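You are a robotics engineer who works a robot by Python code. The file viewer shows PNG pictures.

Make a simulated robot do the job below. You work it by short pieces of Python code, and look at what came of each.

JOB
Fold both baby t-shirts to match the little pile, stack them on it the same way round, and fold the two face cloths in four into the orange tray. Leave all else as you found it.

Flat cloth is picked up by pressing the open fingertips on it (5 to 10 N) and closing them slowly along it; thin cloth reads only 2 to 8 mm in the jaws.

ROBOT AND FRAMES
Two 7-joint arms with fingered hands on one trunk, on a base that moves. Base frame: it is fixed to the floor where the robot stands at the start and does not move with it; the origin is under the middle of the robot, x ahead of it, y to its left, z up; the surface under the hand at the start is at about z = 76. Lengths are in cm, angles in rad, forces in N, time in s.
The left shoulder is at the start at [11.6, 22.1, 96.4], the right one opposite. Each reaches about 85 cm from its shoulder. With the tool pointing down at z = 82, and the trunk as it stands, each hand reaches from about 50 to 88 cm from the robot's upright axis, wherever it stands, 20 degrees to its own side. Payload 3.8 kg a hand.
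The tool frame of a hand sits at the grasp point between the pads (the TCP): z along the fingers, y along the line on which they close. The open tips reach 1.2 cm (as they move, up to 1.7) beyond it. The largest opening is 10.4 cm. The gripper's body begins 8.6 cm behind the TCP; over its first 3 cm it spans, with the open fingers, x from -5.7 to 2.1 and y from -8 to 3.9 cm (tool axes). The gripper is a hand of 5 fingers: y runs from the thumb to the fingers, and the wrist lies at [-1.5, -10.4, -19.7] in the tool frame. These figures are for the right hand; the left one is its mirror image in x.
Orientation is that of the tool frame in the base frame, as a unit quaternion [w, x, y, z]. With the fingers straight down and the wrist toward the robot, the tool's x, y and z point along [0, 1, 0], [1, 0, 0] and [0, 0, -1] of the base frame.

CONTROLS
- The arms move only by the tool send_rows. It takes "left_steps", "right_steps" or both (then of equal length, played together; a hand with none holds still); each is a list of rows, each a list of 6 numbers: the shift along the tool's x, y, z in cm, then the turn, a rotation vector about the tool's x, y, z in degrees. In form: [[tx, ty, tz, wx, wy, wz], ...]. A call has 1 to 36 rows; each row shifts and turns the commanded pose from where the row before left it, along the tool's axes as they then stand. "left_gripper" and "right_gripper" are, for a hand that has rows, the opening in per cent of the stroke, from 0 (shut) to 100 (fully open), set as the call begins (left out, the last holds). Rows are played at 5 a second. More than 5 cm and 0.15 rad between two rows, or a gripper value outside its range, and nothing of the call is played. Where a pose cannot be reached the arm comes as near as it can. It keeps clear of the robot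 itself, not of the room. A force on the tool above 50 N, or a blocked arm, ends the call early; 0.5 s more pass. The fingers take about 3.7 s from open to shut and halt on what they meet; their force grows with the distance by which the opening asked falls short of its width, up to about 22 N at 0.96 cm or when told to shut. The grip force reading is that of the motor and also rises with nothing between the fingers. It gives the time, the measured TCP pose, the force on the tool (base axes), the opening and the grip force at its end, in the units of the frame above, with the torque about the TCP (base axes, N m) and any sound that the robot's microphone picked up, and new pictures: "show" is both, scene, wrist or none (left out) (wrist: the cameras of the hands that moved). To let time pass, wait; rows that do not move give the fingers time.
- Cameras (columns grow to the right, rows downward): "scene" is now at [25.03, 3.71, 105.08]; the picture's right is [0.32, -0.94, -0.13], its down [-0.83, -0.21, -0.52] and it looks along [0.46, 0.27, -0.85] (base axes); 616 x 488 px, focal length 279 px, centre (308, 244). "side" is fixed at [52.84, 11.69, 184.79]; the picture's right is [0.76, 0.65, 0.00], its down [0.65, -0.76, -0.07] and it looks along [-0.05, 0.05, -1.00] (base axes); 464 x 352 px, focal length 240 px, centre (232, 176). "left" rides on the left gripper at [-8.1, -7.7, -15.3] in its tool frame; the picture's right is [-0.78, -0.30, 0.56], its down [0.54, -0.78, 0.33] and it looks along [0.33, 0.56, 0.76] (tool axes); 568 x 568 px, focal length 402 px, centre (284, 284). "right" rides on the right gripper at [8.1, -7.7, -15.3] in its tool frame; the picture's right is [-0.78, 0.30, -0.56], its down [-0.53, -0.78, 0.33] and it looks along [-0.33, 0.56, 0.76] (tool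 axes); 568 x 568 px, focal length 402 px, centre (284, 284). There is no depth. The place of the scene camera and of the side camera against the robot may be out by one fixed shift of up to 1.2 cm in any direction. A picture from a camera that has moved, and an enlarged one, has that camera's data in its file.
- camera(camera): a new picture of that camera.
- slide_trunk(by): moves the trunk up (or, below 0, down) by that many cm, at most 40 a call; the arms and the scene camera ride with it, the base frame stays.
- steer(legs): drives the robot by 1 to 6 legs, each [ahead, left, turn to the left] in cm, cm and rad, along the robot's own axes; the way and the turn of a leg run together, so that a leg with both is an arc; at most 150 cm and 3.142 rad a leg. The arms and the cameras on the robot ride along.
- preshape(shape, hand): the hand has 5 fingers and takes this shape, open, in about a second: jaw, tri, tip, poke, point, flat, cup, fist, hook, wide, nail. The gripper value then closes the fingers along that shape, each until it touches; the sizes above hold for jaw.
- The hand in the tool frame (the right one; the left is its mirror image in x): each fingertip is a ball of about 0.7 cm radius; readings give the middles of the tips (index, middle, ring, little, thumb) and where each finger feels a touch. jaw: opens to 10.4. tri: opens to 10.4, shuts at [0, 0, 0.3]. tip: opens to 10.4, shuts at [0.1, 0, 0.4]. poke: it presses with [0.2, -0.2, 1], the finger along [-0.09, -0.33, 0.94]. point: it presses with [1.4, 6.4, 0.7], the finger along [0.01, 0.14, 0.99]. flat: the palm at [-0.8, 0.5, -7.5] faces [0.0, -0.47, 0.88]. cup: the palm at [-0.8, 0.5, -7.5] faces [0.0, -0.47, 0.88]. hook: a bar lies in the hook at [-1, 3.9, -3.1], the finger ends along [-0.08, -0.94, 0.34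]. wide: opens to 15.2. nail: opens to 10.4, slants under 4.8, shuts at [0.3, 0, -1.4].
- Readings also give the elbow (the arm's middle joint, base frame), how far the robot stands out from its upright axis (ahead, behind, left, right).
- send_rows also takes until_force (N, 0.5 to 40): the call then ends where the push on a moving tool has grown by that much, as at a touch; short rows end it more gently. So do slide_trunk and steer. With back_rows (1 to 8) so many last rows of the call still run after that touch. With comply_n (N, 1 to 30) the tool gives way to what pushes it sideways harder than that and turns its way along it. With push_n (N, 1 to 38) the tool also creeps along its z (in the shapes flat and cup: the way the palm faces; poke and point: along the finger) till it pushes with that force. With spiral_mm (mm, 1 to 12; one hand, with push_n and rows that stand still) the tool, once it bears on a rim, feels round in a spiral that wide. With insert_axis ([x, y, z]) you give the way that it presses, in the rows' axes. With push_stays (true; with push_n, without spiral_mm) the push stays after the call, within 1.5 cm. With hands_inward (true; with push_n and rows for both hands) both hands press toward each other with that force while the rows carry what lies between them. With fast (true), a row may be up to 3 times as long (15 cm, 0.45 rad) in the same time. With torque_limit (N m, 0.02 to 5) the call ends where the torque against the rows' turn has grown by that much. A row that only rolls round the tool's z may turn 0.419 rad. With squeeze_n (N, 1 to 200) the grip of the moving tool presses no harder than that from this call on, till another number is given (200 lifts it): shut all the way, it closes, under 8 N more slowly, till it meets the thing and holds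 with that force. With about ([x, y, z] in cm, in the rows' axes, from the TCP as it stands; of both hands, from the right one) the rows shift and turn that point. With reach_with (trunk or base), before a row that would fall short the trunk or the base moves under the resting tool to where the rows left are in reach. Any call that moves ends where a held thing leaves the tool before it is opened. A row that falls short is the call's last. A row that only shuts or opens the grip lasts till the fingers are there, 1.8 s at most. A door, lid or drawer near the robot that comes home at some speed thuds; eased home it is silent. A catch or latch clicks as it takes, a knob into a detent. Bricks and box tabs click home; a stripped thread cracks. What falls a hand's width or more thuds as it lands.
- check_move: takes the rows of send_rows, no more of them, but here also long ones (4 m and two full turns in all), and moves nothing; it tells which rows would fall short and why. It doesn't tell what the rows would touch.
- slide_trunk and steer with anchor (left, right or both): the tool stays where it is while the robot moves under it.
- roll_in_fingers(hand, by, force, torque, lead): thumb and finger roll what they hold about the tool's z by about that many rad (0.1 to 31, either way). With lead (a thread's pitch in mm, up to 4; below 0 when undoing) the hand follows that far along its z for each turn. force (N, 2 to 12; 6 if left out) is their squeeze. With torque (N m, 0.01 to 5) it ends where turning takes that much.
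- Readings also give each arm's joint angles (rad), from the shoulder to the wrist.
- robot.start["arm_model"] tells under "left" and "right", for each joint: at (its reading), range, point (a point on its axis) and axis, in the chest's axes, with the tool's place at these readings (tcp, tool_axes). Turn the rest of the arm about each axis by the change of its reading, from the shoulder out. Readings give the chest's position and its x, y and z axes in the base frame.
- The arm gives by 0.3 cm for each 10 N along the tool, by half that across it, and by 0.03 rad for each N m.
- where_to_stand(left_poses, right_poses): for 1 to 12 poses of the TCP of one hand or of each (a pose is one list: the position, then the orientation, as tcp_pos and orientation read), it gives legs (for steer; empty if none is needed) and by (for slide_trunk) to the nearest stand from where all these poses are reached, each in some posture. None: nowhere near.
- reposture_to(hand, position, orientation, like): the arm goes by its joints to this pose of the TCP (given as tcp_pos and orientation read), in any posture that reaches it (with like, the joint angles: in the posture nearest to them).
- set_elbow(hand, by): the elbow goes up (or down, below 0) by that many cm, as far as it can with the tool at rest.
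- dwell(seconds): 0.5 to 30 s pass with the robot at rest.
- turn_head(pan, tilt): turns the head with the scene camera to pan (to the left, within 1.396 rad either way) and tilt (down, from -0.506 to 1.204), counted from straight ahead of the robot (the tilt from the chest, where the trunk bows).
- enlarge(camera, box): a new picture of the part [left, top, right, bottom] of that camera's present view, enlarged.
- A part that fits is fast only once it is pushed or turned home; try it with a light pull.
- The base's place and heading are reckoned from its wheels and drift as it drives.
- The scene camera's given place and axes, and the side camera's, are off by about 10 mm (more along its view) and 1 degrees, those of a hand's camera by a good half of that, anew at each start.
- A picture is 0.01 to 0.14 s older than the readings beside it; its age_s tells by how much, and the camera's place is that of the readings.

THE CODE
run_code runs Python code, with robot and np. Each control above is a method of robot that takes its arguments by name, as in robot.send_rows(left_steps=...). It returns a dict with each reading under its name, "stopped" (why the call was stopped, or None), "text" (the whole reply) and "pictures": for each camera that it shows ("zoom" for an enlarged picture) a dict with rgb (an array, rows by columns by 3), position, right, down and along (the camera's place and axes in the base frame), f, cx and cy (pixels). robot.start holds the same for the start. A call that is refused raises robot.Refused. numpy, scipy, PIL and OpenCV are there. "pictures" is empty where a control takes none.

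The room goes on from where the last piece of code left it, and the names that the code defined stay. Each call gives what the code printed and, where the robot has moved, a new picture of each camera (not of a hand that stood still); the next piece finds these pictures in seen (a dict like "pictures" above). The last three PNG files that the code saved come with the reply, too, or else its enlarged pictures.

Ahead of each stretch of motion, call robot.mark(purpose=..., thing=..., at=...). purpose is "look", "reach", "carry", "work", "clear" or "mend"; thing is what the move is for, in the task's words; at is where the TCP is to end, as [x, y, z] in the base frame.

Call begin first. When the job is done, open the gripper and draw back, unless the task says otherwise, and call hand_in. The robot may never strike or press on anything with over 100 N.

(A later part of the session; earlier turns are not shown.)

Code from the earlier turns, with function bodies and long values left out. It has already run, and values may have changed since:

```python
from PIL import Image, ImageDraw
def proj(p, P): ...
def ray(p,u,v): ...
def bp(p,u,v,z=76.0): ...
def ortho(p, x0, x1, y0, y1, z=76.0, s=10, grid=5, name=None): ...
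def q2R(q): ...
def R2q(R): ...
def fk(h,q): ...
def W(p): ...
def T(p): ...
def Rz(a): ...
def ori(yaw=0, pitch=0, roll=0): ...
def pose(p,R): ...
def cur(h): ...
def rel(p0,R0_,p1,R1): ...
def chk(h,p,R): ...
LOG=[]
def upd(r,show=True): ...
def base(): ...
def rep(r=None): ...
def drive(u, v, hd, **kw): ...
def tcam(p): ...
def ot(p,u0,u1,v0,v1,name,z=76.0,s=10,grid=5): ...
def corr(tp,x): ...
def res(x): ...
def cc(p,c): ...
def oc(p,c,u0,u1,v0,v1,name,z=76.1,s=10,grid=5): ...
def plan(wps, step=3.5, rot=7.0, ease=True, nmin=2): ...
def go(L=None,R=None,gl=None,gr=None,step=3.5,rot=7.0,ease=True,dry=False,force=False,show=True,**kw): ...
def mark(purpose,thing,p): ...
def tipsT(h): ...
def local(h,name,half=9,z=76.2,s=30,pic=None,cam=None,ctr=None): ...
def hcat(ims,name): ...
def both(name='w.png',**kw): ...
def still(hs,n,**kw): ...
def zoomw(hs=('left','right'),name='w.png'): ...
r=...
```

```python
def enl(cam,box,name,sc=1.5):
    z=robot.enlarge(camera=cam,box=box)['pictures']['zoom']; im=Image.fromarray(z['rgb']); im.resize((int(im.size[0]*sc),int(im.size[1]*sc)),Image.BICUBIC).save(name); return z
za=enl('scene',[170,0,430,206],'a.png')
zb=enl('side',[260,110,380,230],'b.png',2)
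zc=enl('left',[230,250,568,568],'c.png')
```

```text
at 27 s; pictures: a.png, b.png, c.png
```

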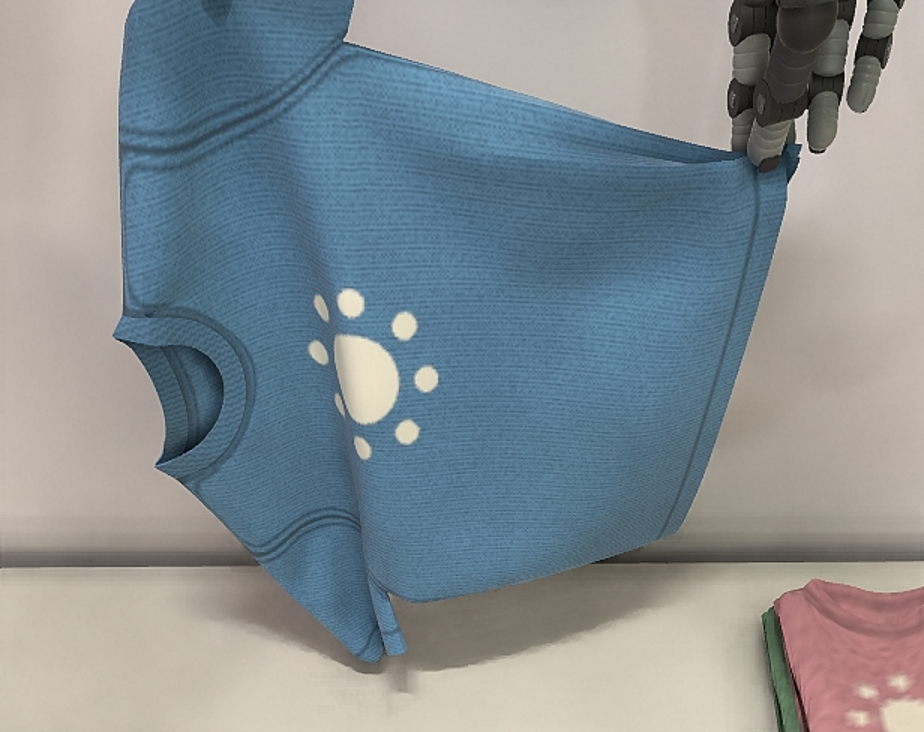

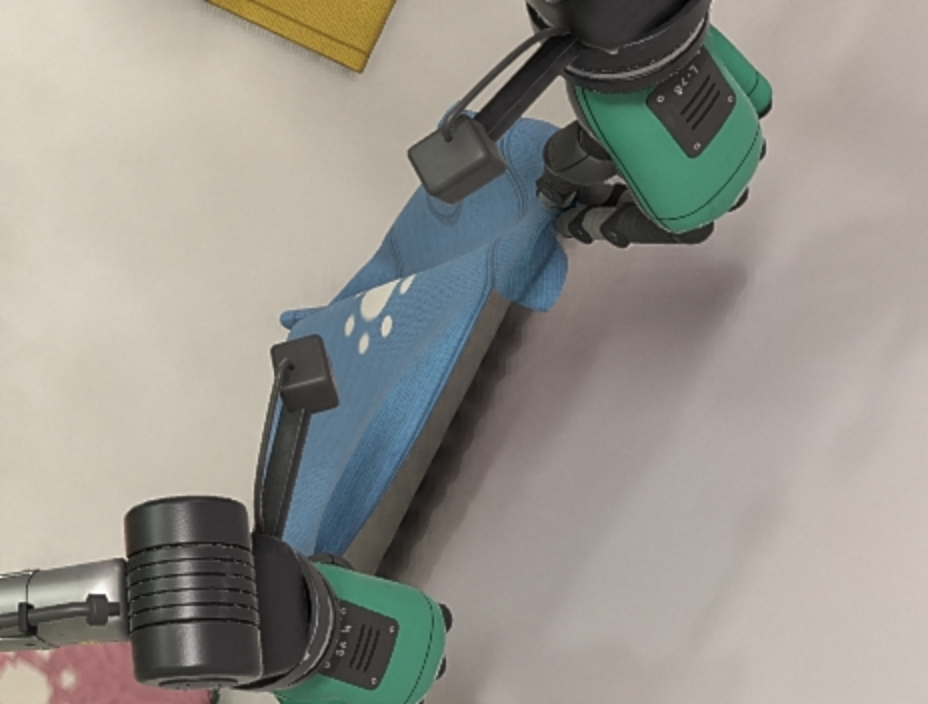

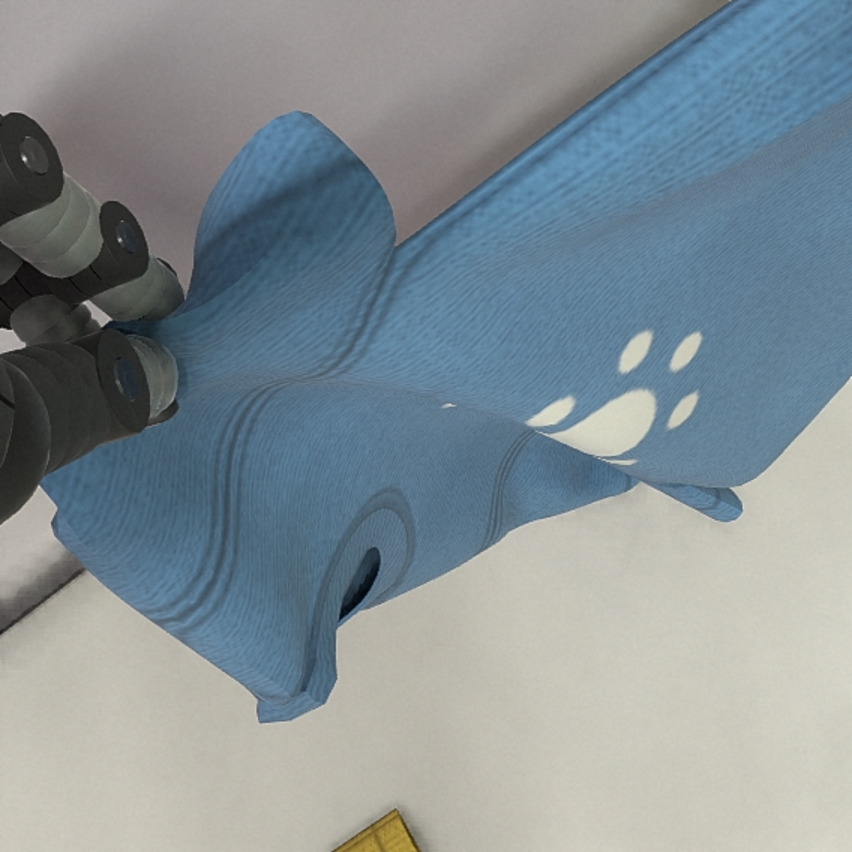

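```python
mark('work','blue baby t-shirt (turn face down)',[38,26.8,82])
r=go(L=[([72.5,26.4,110.5],ori(-8)),([59,26.6,99],ori(-6,8)),([46,26.8,88],ori(-4,15)),([38,26.8,82],ori(-2,20))],
     R=[([73.1,3.8,103.7],ori(8)),([61.9,4.0,92.8],ori(8,8)),([50.4,4.2,82.8],ori(8,15)),([44.2,4.2,79.3],ori(8,20))],step=2.2)
_=oc(seen['scene'],'scene',22,88,-15,55,'a.png',s=12)
```

```text
left tcp [38. 27. 82.] F [-0.3 -0.2  0.5] gap 0.0 gf 21.7 elb [ 12.  60. 102.] q [ 0.08  1.02 -1.14  2.48 -0.63 -1.3   1.45]
right tcp [44.1  4.1 79.4] F [-0.2  0.3 -0.2] gap 0.0 gf 3.0 elb [ 17. -30. 101.] q [ 0.31  0.96 -1.2   2.29 -0.46 -1.13  1.42]
t 32.1 base [ 7.5 14.7 -0.1] chest [  7.3  14.6 119.9]
at 32 s; pictures: scene, right, left, side, a.png
```

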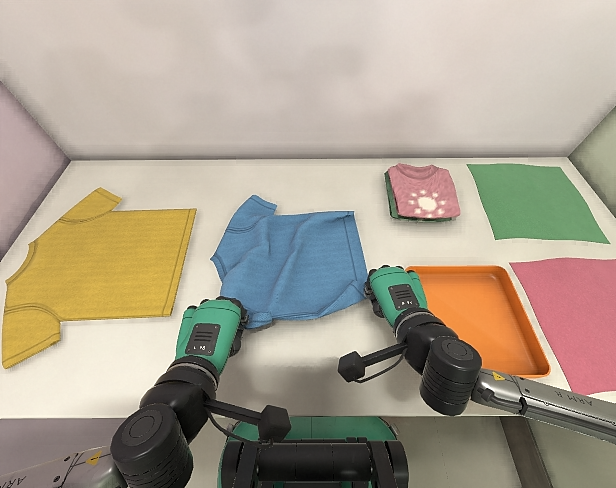

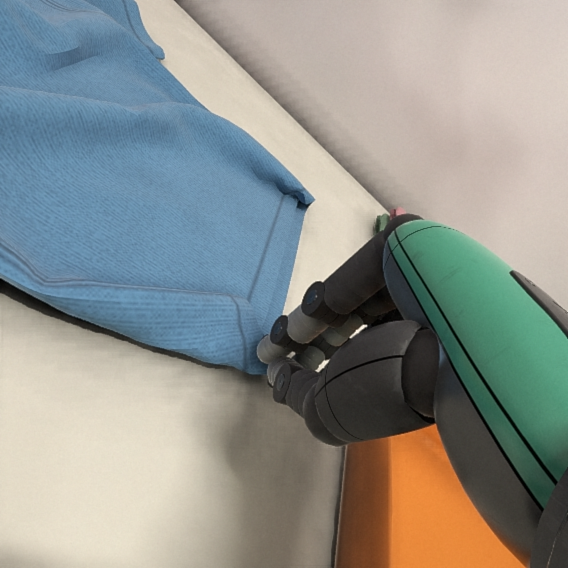

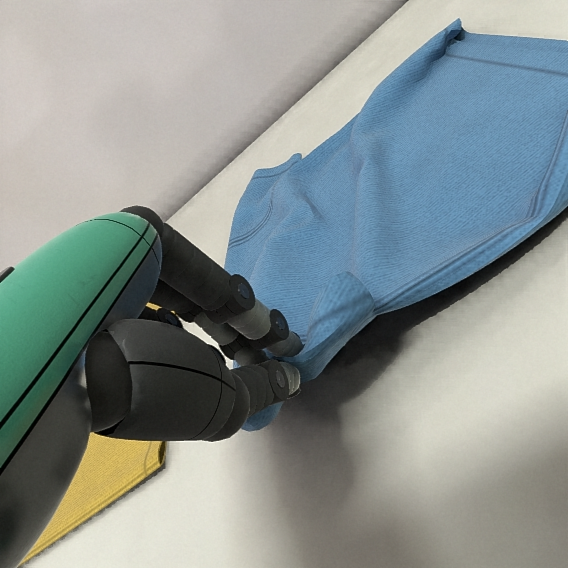

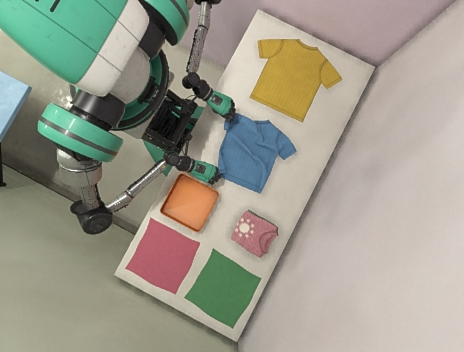

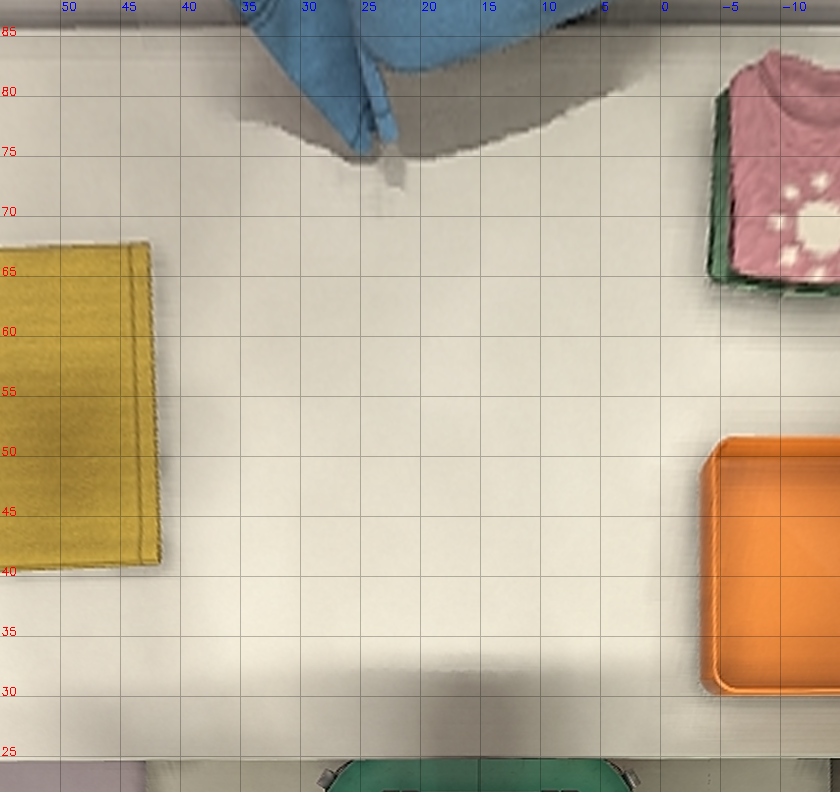

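```python
def top(u0,u1,v0,v1,name='a.png',z=76.3,s=14,cam='scene',grid=5):
    p=cc(robot.camera(camera=cam)['pictures'][cam],cam)
    uv=proj(p,np.array([[u,v,z] for u in (u0,u1) for v in (v0,v1)]))
    H,Wd=p['rgb'].shape[:2]
    box=[int(max(0,uv[:,0].min())),int(max(0,uv[:,1].min())),int(min(Wd,uv[:,0].max()+1)),int(min(H,uv[:,1].max()+1))]
    zz=robot.enlarge(camera=cam,box=box)['pictures']['zoom']
    oc(zz,cam,u0,u1,v0,v1,name,z=z,s=s,grid=grid); return zz
top(30,80,-5,45,'a.png',s=16); top(30,80,-5,45,'b.png',s=16,cam='side')
zoomw()
print(LOG[-1]['text'])
```

```text
t: 32.1
left_tcp_pos: [31.2, 34.6, 82.03]
left_orientation: [0.105, 0.63, 0.758, 0.135]
left_ft_force: [-0.2, -0.3, 0.5]
left_moment: [0.02, 0.03, 0.03]
left_finger_gap: 0.0
left_grasp_force: 21.7
left_shape: jaw
left_fingertips: [[-0.67, 0.44, 0.43], [1.07, 0.3, 0.37], [2.67, 0.07, 0.05], [4.24, 0.14, -1.25], [0.05, -0.67, 0.48]]
left_joint angles: [0.08, 1.016, -1.138, 2.48, -0.63, -1.295, 1.449]
left_elbow: [-1.22, 61.32, 101.91]
right_tcp_pos: [42.16, 13.58, 79.35]
right_orientation: [0.1, 0.561, 0.81, 0.139]
right_ft_force: [-0.3, 0.2, -0.2]
right_moment: [-0.01, -0.05, -0.02]
right_finger_gap: 0.0
right_grasp_force: 3.0
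right_shape: jaw
right_fingertips: [[0.73, 0.34, 0.36], [-1.26, 0.3, 0.36], [-2.7, 0.28, 0.08], [-4.19, 0.47, -1.21], [-0.07, -0.38, 0.1]]
right_joint angles: [0.314, 0.955, -1.199, 2.288, -0.463, -1.126, 1.421]
right_elbow: [22.68, -25.52, 101.19]
left joints allow a turn about the tool's z of: [5.585, -1.571]
right joints allow a turn about the tool's z of: [1.92, -5.236]
trunk travel left (down, up): [-27.1, 18.6]
robot x, y, heading: [4.14, 15.97, 0.218]
stands out: [40.0, 38.0, 52.0, 51.0]
chest position: [3.91, 15.8, 119.92]
chest axes: [[0.9714, 0.2188, -0.0918], [-0.2198, 0.9756, 0.0], [0.0896, 0.0202, 0.9958]]
head pan, tilt: [0.0, 0.901]
at 33 s; pictures: a.png, b.png, w.png
```

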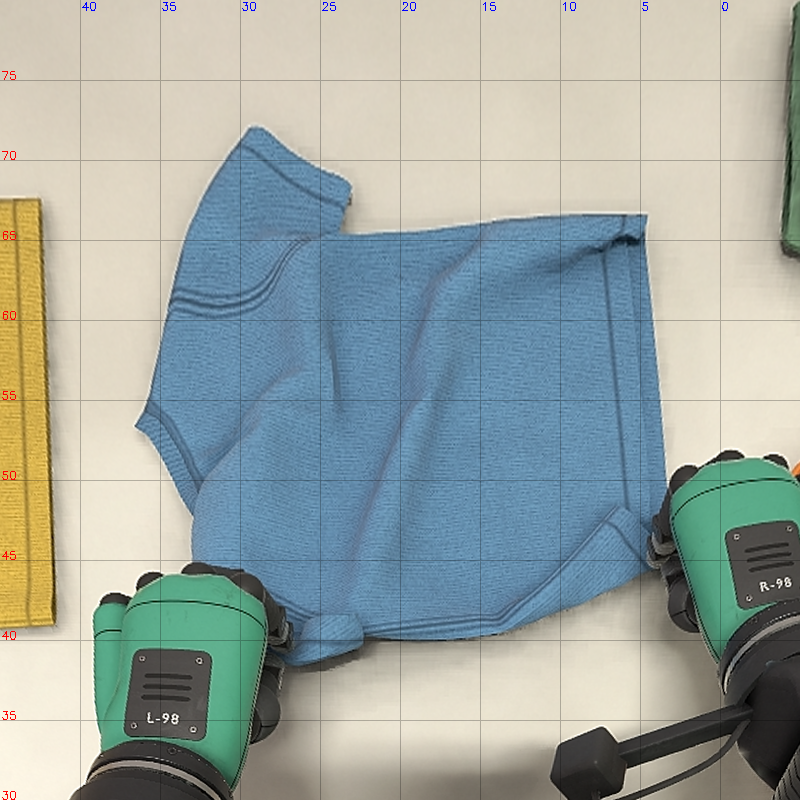

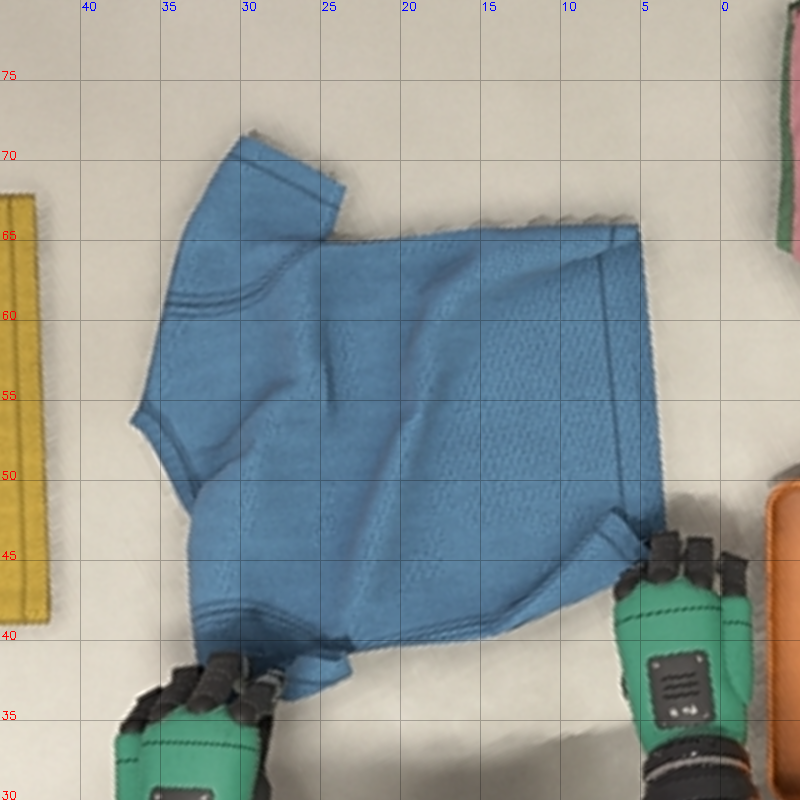

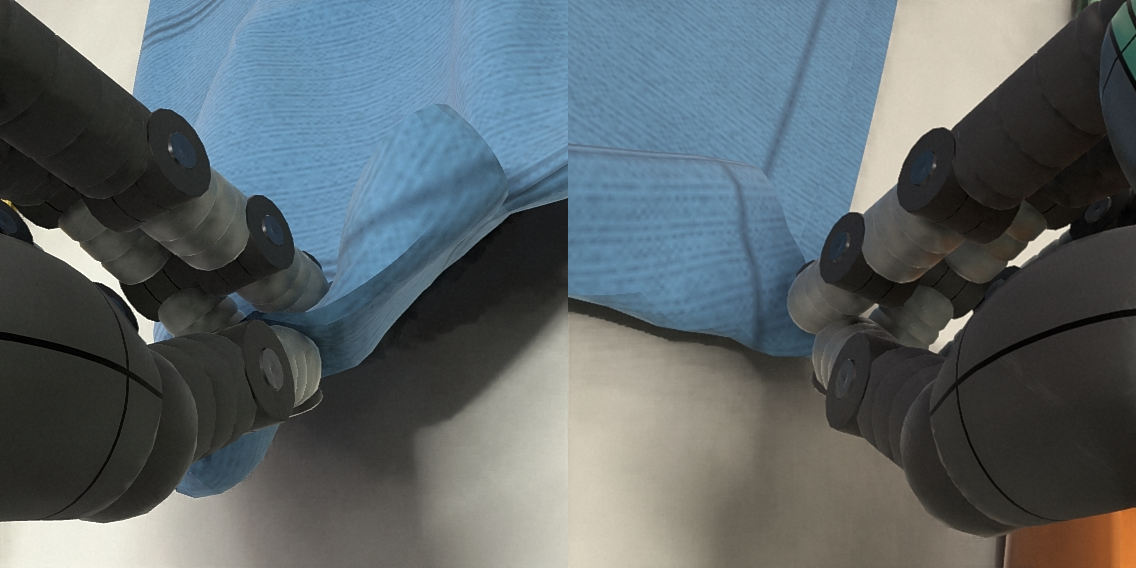

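```python
mark('mend','blue baby t-shirt (smooth the collar out)',[59,37.3,77.6])
r=go(R=[([45.5,6,85],ori(14,14)),([52,24,85],ori(40,4)),([55.5,33.3,78.6],ori(50))],gr=10)
r=still(['right'],5,push_n=3); rep(r)
r=go(R=[(cur('right')[0]+[3.5,4,0],None)],step=0.8,push_n=3)
top(30,80,-5,45,'a.png',s=16); top(30,80,-5,45,'b.png',s=16,cam='side')
```

```text
left tcp [38.  26.9 82. ] F [-0.4 -0.2  0.1] gap 0.0 gf 21.7 elb [ 12.  60. 102.] q [ 0.08  1.02 -1.14  2.48 -0.64 -1.29  1.46]
right tcp [55.3 33.4 78.8] F [-0.2  0.  -0.1] gap 1.04 gf 0.0 elb [ 34.  -5. 102.] q [ 0.97 -0.   -1.31  1.22  0.64 -0.92  0.34]
t 35.9 base [ 7.5 14.7 -0.1] chest [  7.3  14.6 119.9]
left tcp [38. 27. 82.] F [-0.4 -0.1  0.3] gap 0.0 gf 22.1 elb [ 12.  60. 102.] q [ 0.08  1.02 -1.14  2.48 -0.64 -1.29  1.46]
right tcp [55.4 33.3 78.1] F [-0.  -0.1  0. ] gap 1.04 gf 0.2 elb [ 34.  -4. 101.] q [ 0.96 -0.   -1.31  1.2   0.64 -0.9   0.33]
t 37.1 base [ 7.5 14.7 -0.1] chest [  7.3  14.6 119.9]
left tcp [38. 27. 82.] F [0.2 0.2 0.3] gap 0.0 gf 22.0 elb [ 12.  60. 102.] q [ 0.08  1.02 -1.14  2.48 -0.64 -1.29  1.46]
right tcp [58.8 37.4 77.6] F [-1.2 -1.1  2.4] gap 1.01 gf 0.1 elb [ 34.   3. 104.] q [ 1.03 -0.25 -1.28  0.78  0.74 -0.78  0.16]
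t 39.6 base [ 7.5 14.7 -0.1] chest [  7.2  14.6 119.9]
at 40 s; pictures: scene, right, side, a.png, b.png
```

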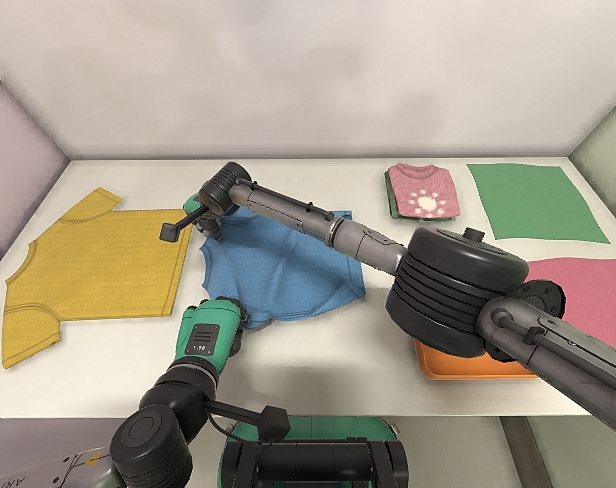

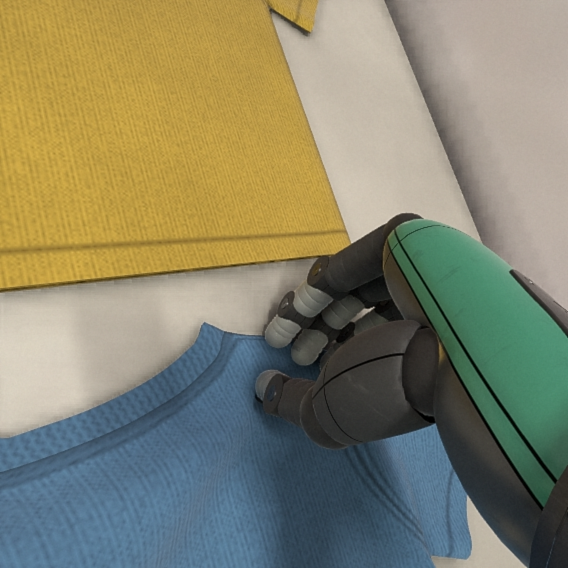

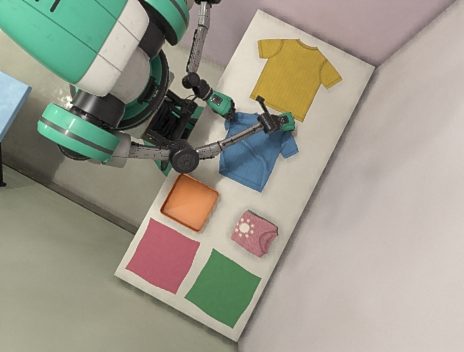

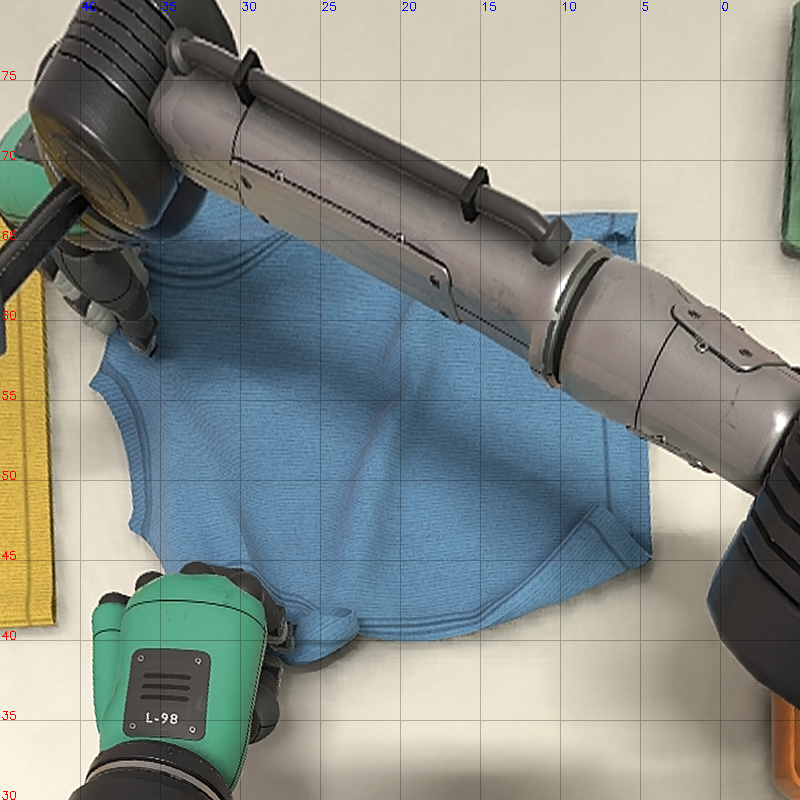

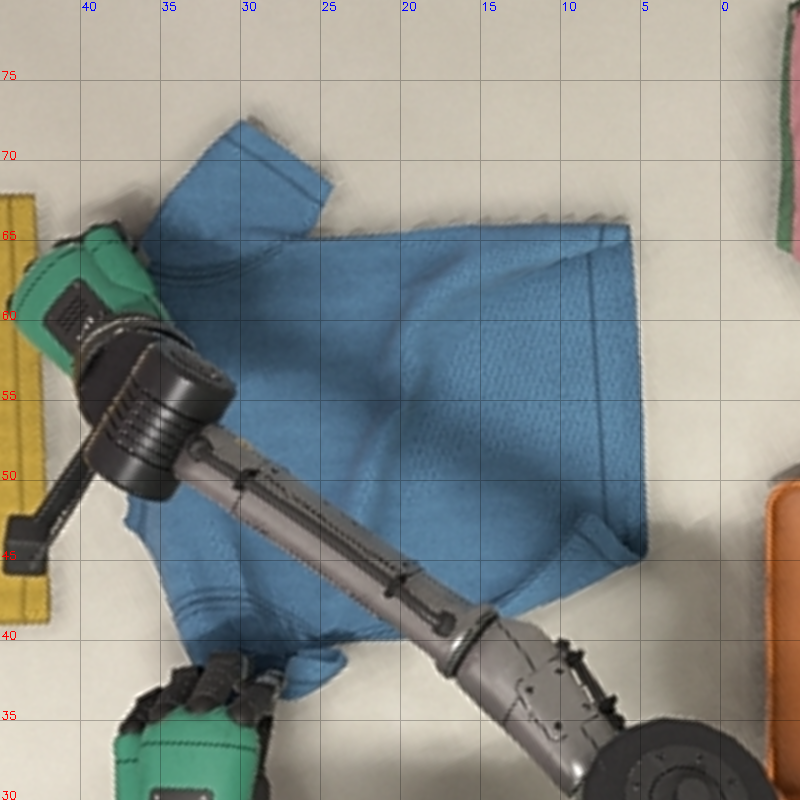

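```python
def press(hs,n=7,rows=6,**kw):
    r=still(hs,rows,push_n=n,**kw)
    return r
mark('reach','blue baby t-shirt (hold the hem)',[54.5,7,77.6])
r=go(R=[([58.6,36.5,81],None),([56,20,83],ori(38)),([54.5,7,78.2],ori(25))],show=False)
r=press(['right'],5,5); rep(r)
mark('work','blue baby t-shirt (straighten the near side)',[38,30,80])
r=go(L=[([38,30,80],ori(-4,16))],step=1.0)
top(30,80,-5,45,'a.png',s=16); top(30,80,-5,45,'b.png',s=16,cam='side')
```

```text
left tcp [38.  26.9 82. ] F [-0.5 -0.2  0.3] gap 0.0 gf 22.4 elb [ 12.  60. 102.] q [ 0.08  1.02 -1.14  2.48 -0.64 -1.29  1.46]
right tcp [54.6  7.  77.4] F [-0.5 -1.6  6.9] gap 0.85 gf 0.0 elb [ 27. -26. 103.] q [ 0.83  0.76 -1.27  1.86  0.48 -0.93  0.79]
t 44.2 base [ 7.5 14.7 -0.1] chest [  7.2  14.6 119.9]
left tcp [38. 30. 80.] F [-0.4 -0.7  0.4] gap 0.0 gf 22.1 elb [ 12.  62. 105.] q [ 0.07  1.16 -1.09  2.46 -0.53 -1.16  1.52]
right tcp [54.6  7.  77.4] F [-0.4 -1.   5.4] gap 1.22 gf 0.0 elb [ 27. -26. 103.] q [ 0.83  0.76 -1.27  1.86  0.48 -0.93  0.79]
t 46.1 base [ 7.5 14.7 -0.1] chest [  7.2  14.6 119.9]
at 46 s; pictures: scene, right, left, side, a.png, b.png
```

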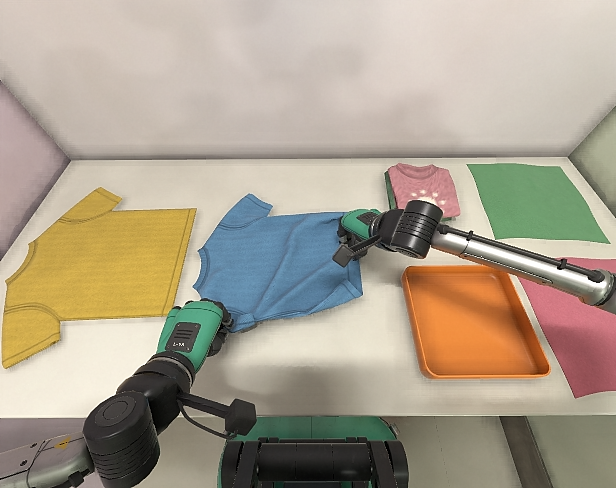

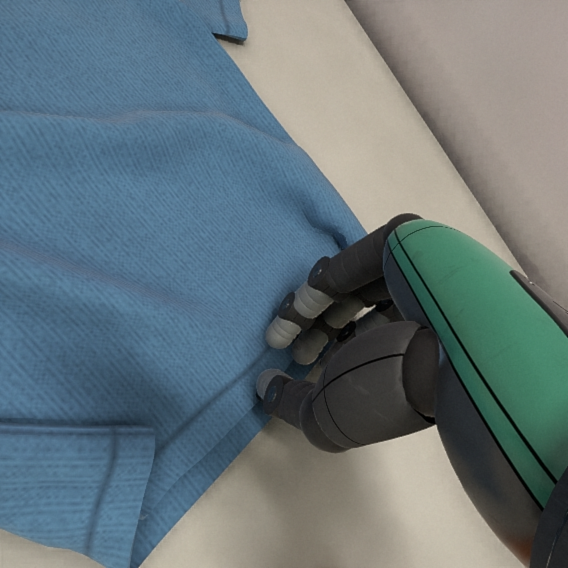

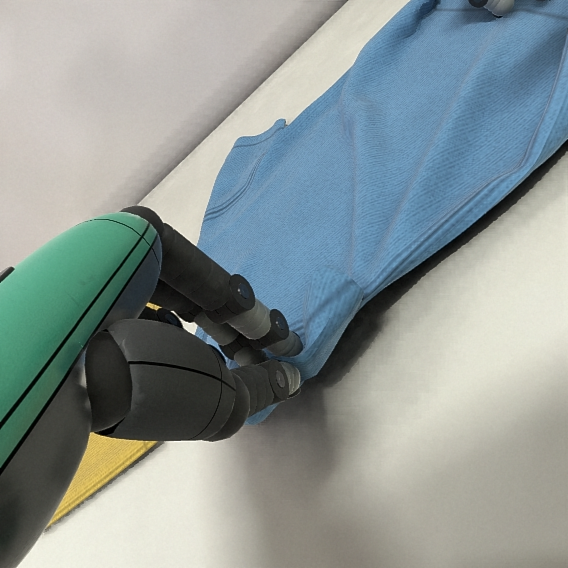

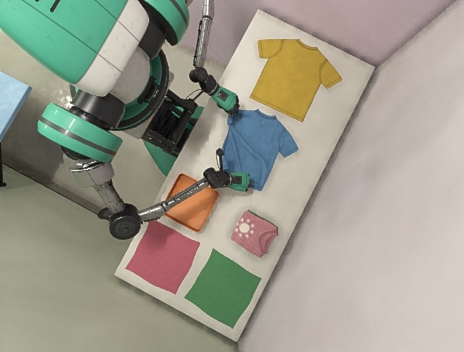

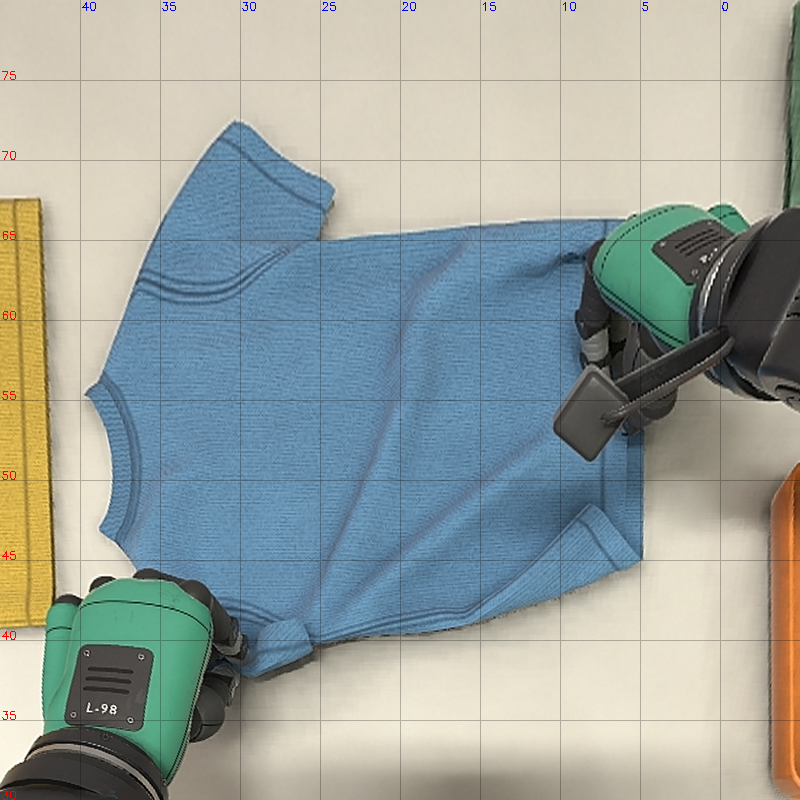

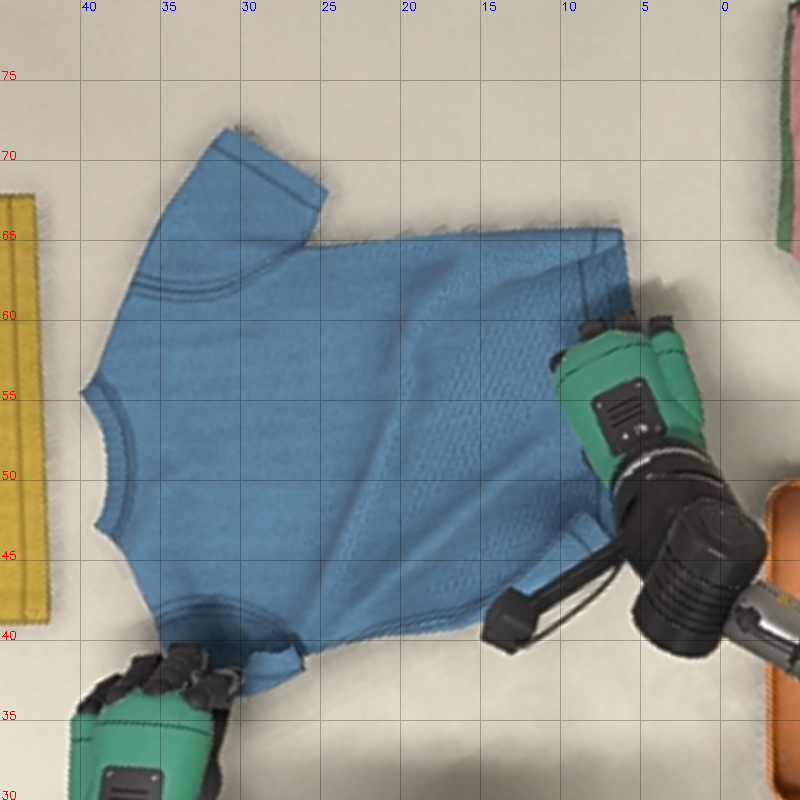

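```python
mark('work','blue baby t-shirt (fold the near side in)',[50.5,29.7,79.2])
r=go(L=[([40.5,29.8,83],ori(-4,10)),([44.5,29.7,84.2],ori(-4,4)),([48.5,29.7,82.3],ori(-4,0)),([50.5,29.7,79.3],ori(-4,0))],step=1.6)
top(30,80,-5,45,'a.png',s=16); top(30,80,-5,45,'b.png',s=16,cam='side')
```

```text
left tcp [50.6 29.7 79.2] F [-0.6 -0.1  0.1] gap 0.0 gf 21.7 elb [ 20.  58. 102.] q [ 0.48  0.9  -0.94  2.1   0.28 -1.18  1.03]
right tcp [54.5  7.1 77.4] F [ 0.2 -0.5  5.5] gap 1.12 gf 0.1 elb [ 27. -26. 103.] q [ 0.82  0.76 -1.27  1.86  0.48 -0.93  0.79]
t 49.8 base [ 7.5 14.7 -0.1] chest [  7.2  14.6 119.9]
at 50 s; pictures: scene, left, side, a.png, b.png
```

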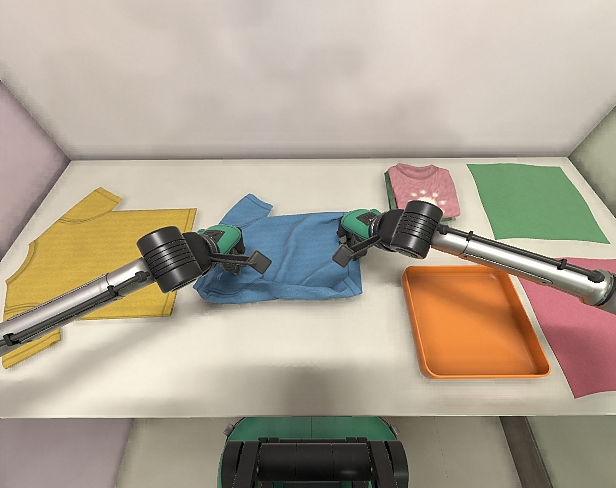

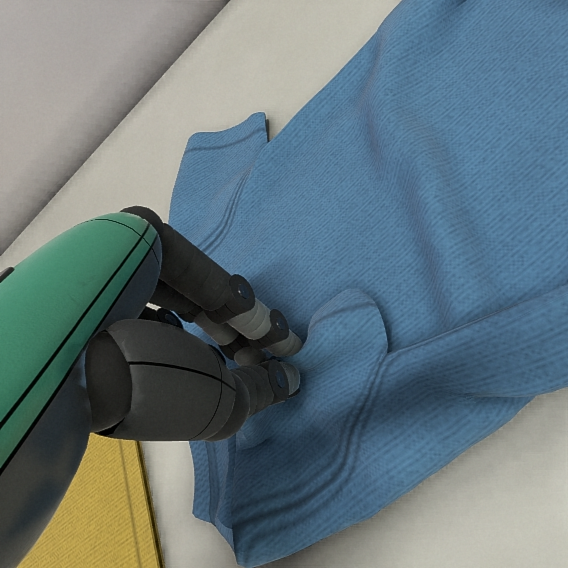

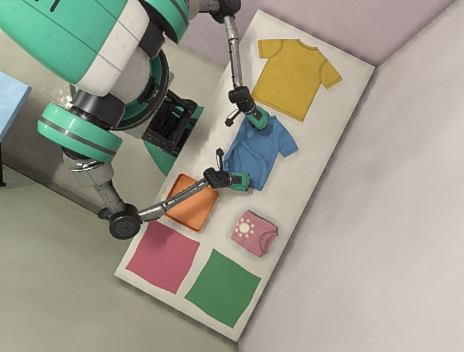

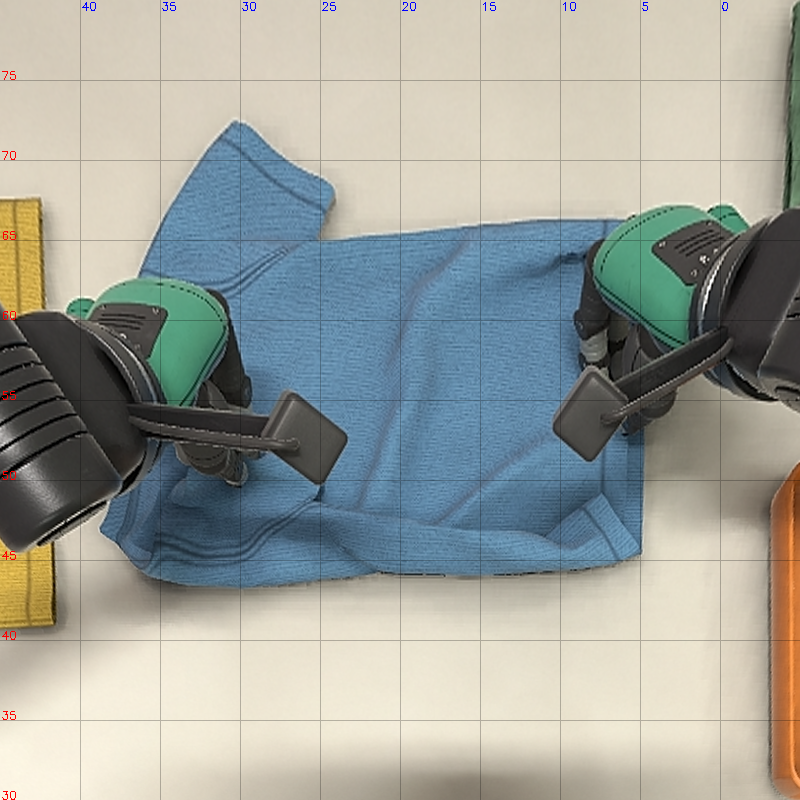

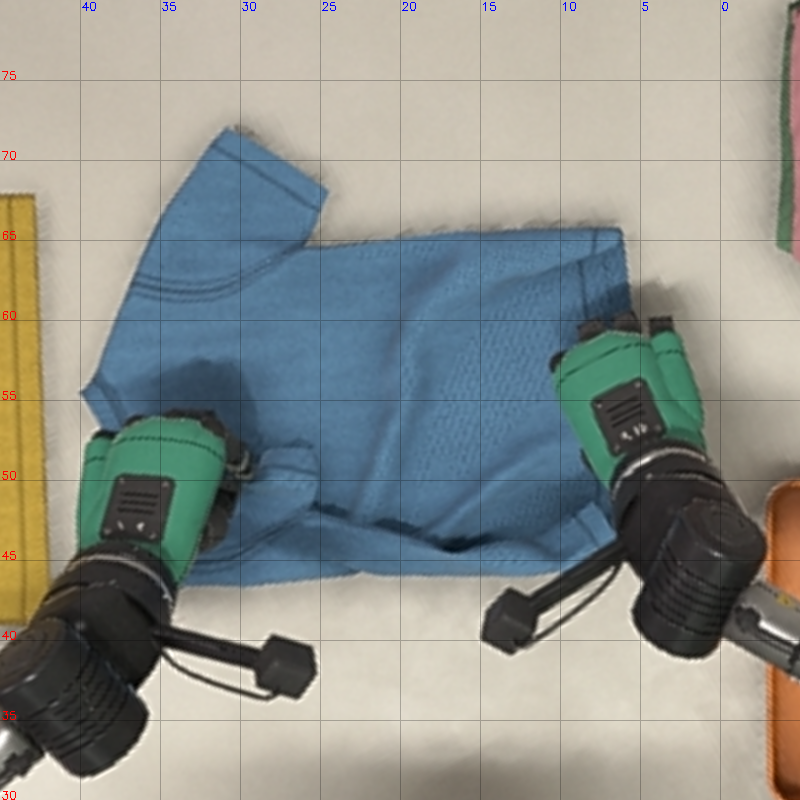

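```python
za=enl('scene',[185,215,375,325],'a.png',1.8)
zb=enl('right',[0,250,320,568],'b.png',1.3)
zc=enl('left',[180,200,568,568],'c.png',1.3)
```

```text
at 50 s; pictures: a.png, b.png, c.png
```

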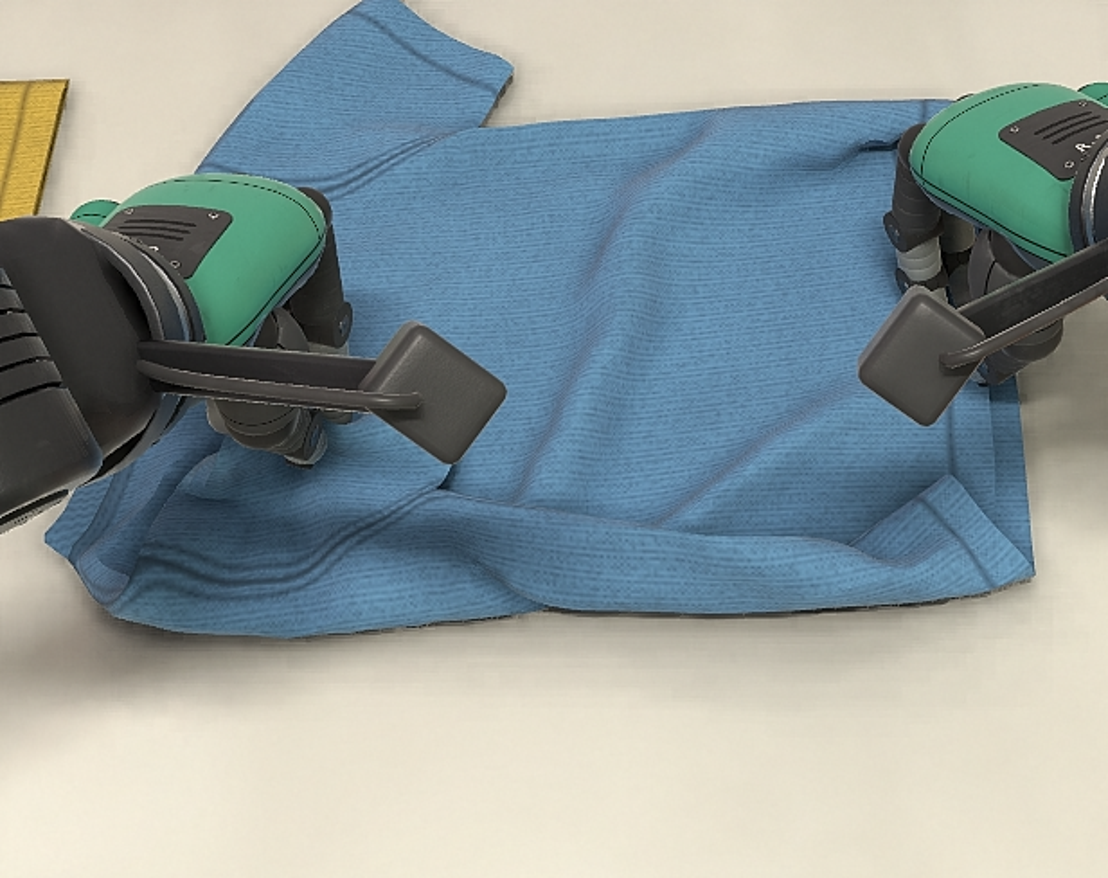

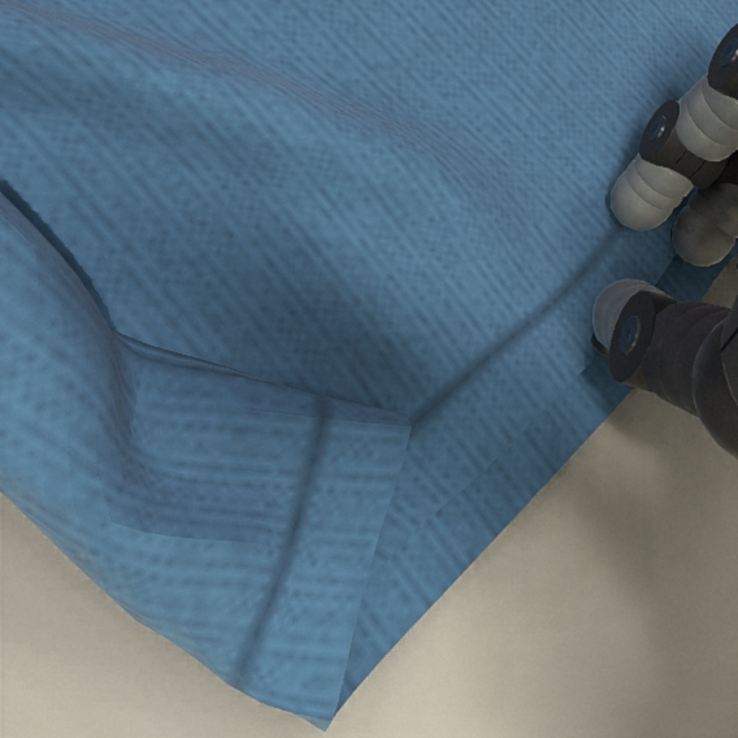

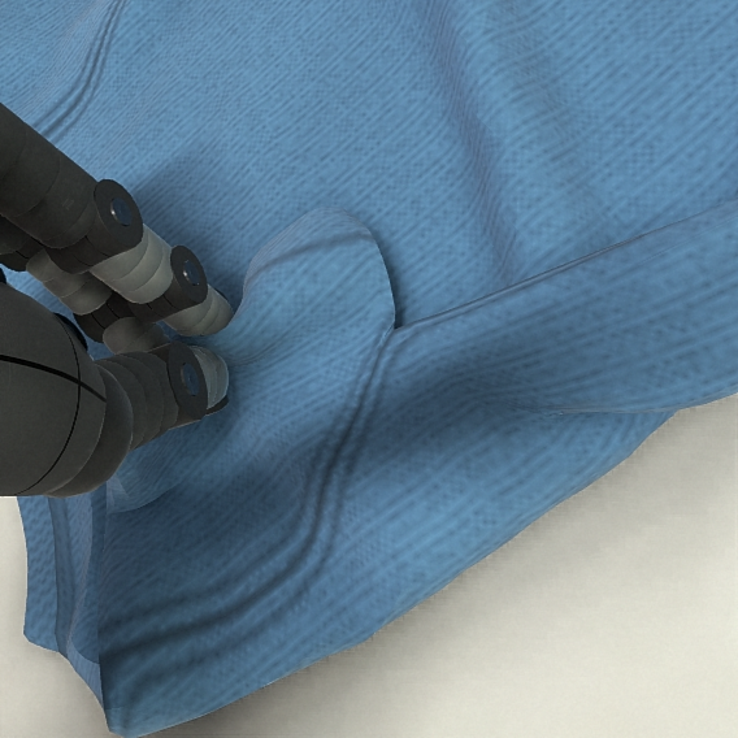

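```python
mark('work','blue baby t-shirt (stroke the near flap flat)',[48.3,12.5,78])
pl=cur('left')[0]
r=go(L=[(pl+[0.2,0,-0.1],None),(pl+[0.5,0,-0.4],None),(pl+[0.7,0,-0.7],None)],R=[([54,7.3,81.5],ori(28)),([47,10,84],ori(35)),([42.7,12.5,81],ori(35))],step=2.8,show=False)
r=go(R=[([45.7,12.5,79.4],None),([48.3,12.3,78.0],None)],step=1.2)
top(30,80,-5,45,'a.png',s=16); top(30,80,-5,45,'b.png',s=16,cam='side')
```

```text
left tcp [51.2 29.7 78.5] F [-0.6 -0.3  1.1] gap 0.0 gf 21.9 elb [ 21.  58. 101.] q [ 0.48  0.88 -0.95  2.07  0.28 -1.16  1.02]
right tcp [48.3 12.2 78. ] F [-0.4  0.1  0. ] gap 0.99 gf 0.2 elb [ 27. -25. 102.] q [ 0.81  0.72 -1.33  2.    0.44 -1.    0.74]
t 53.8 base [ 7.5 14.7 -0.1] chest [  7.3  14.6 119.9]
at 54 s; pictures: scene, right, left, side, a.png, b.png
```

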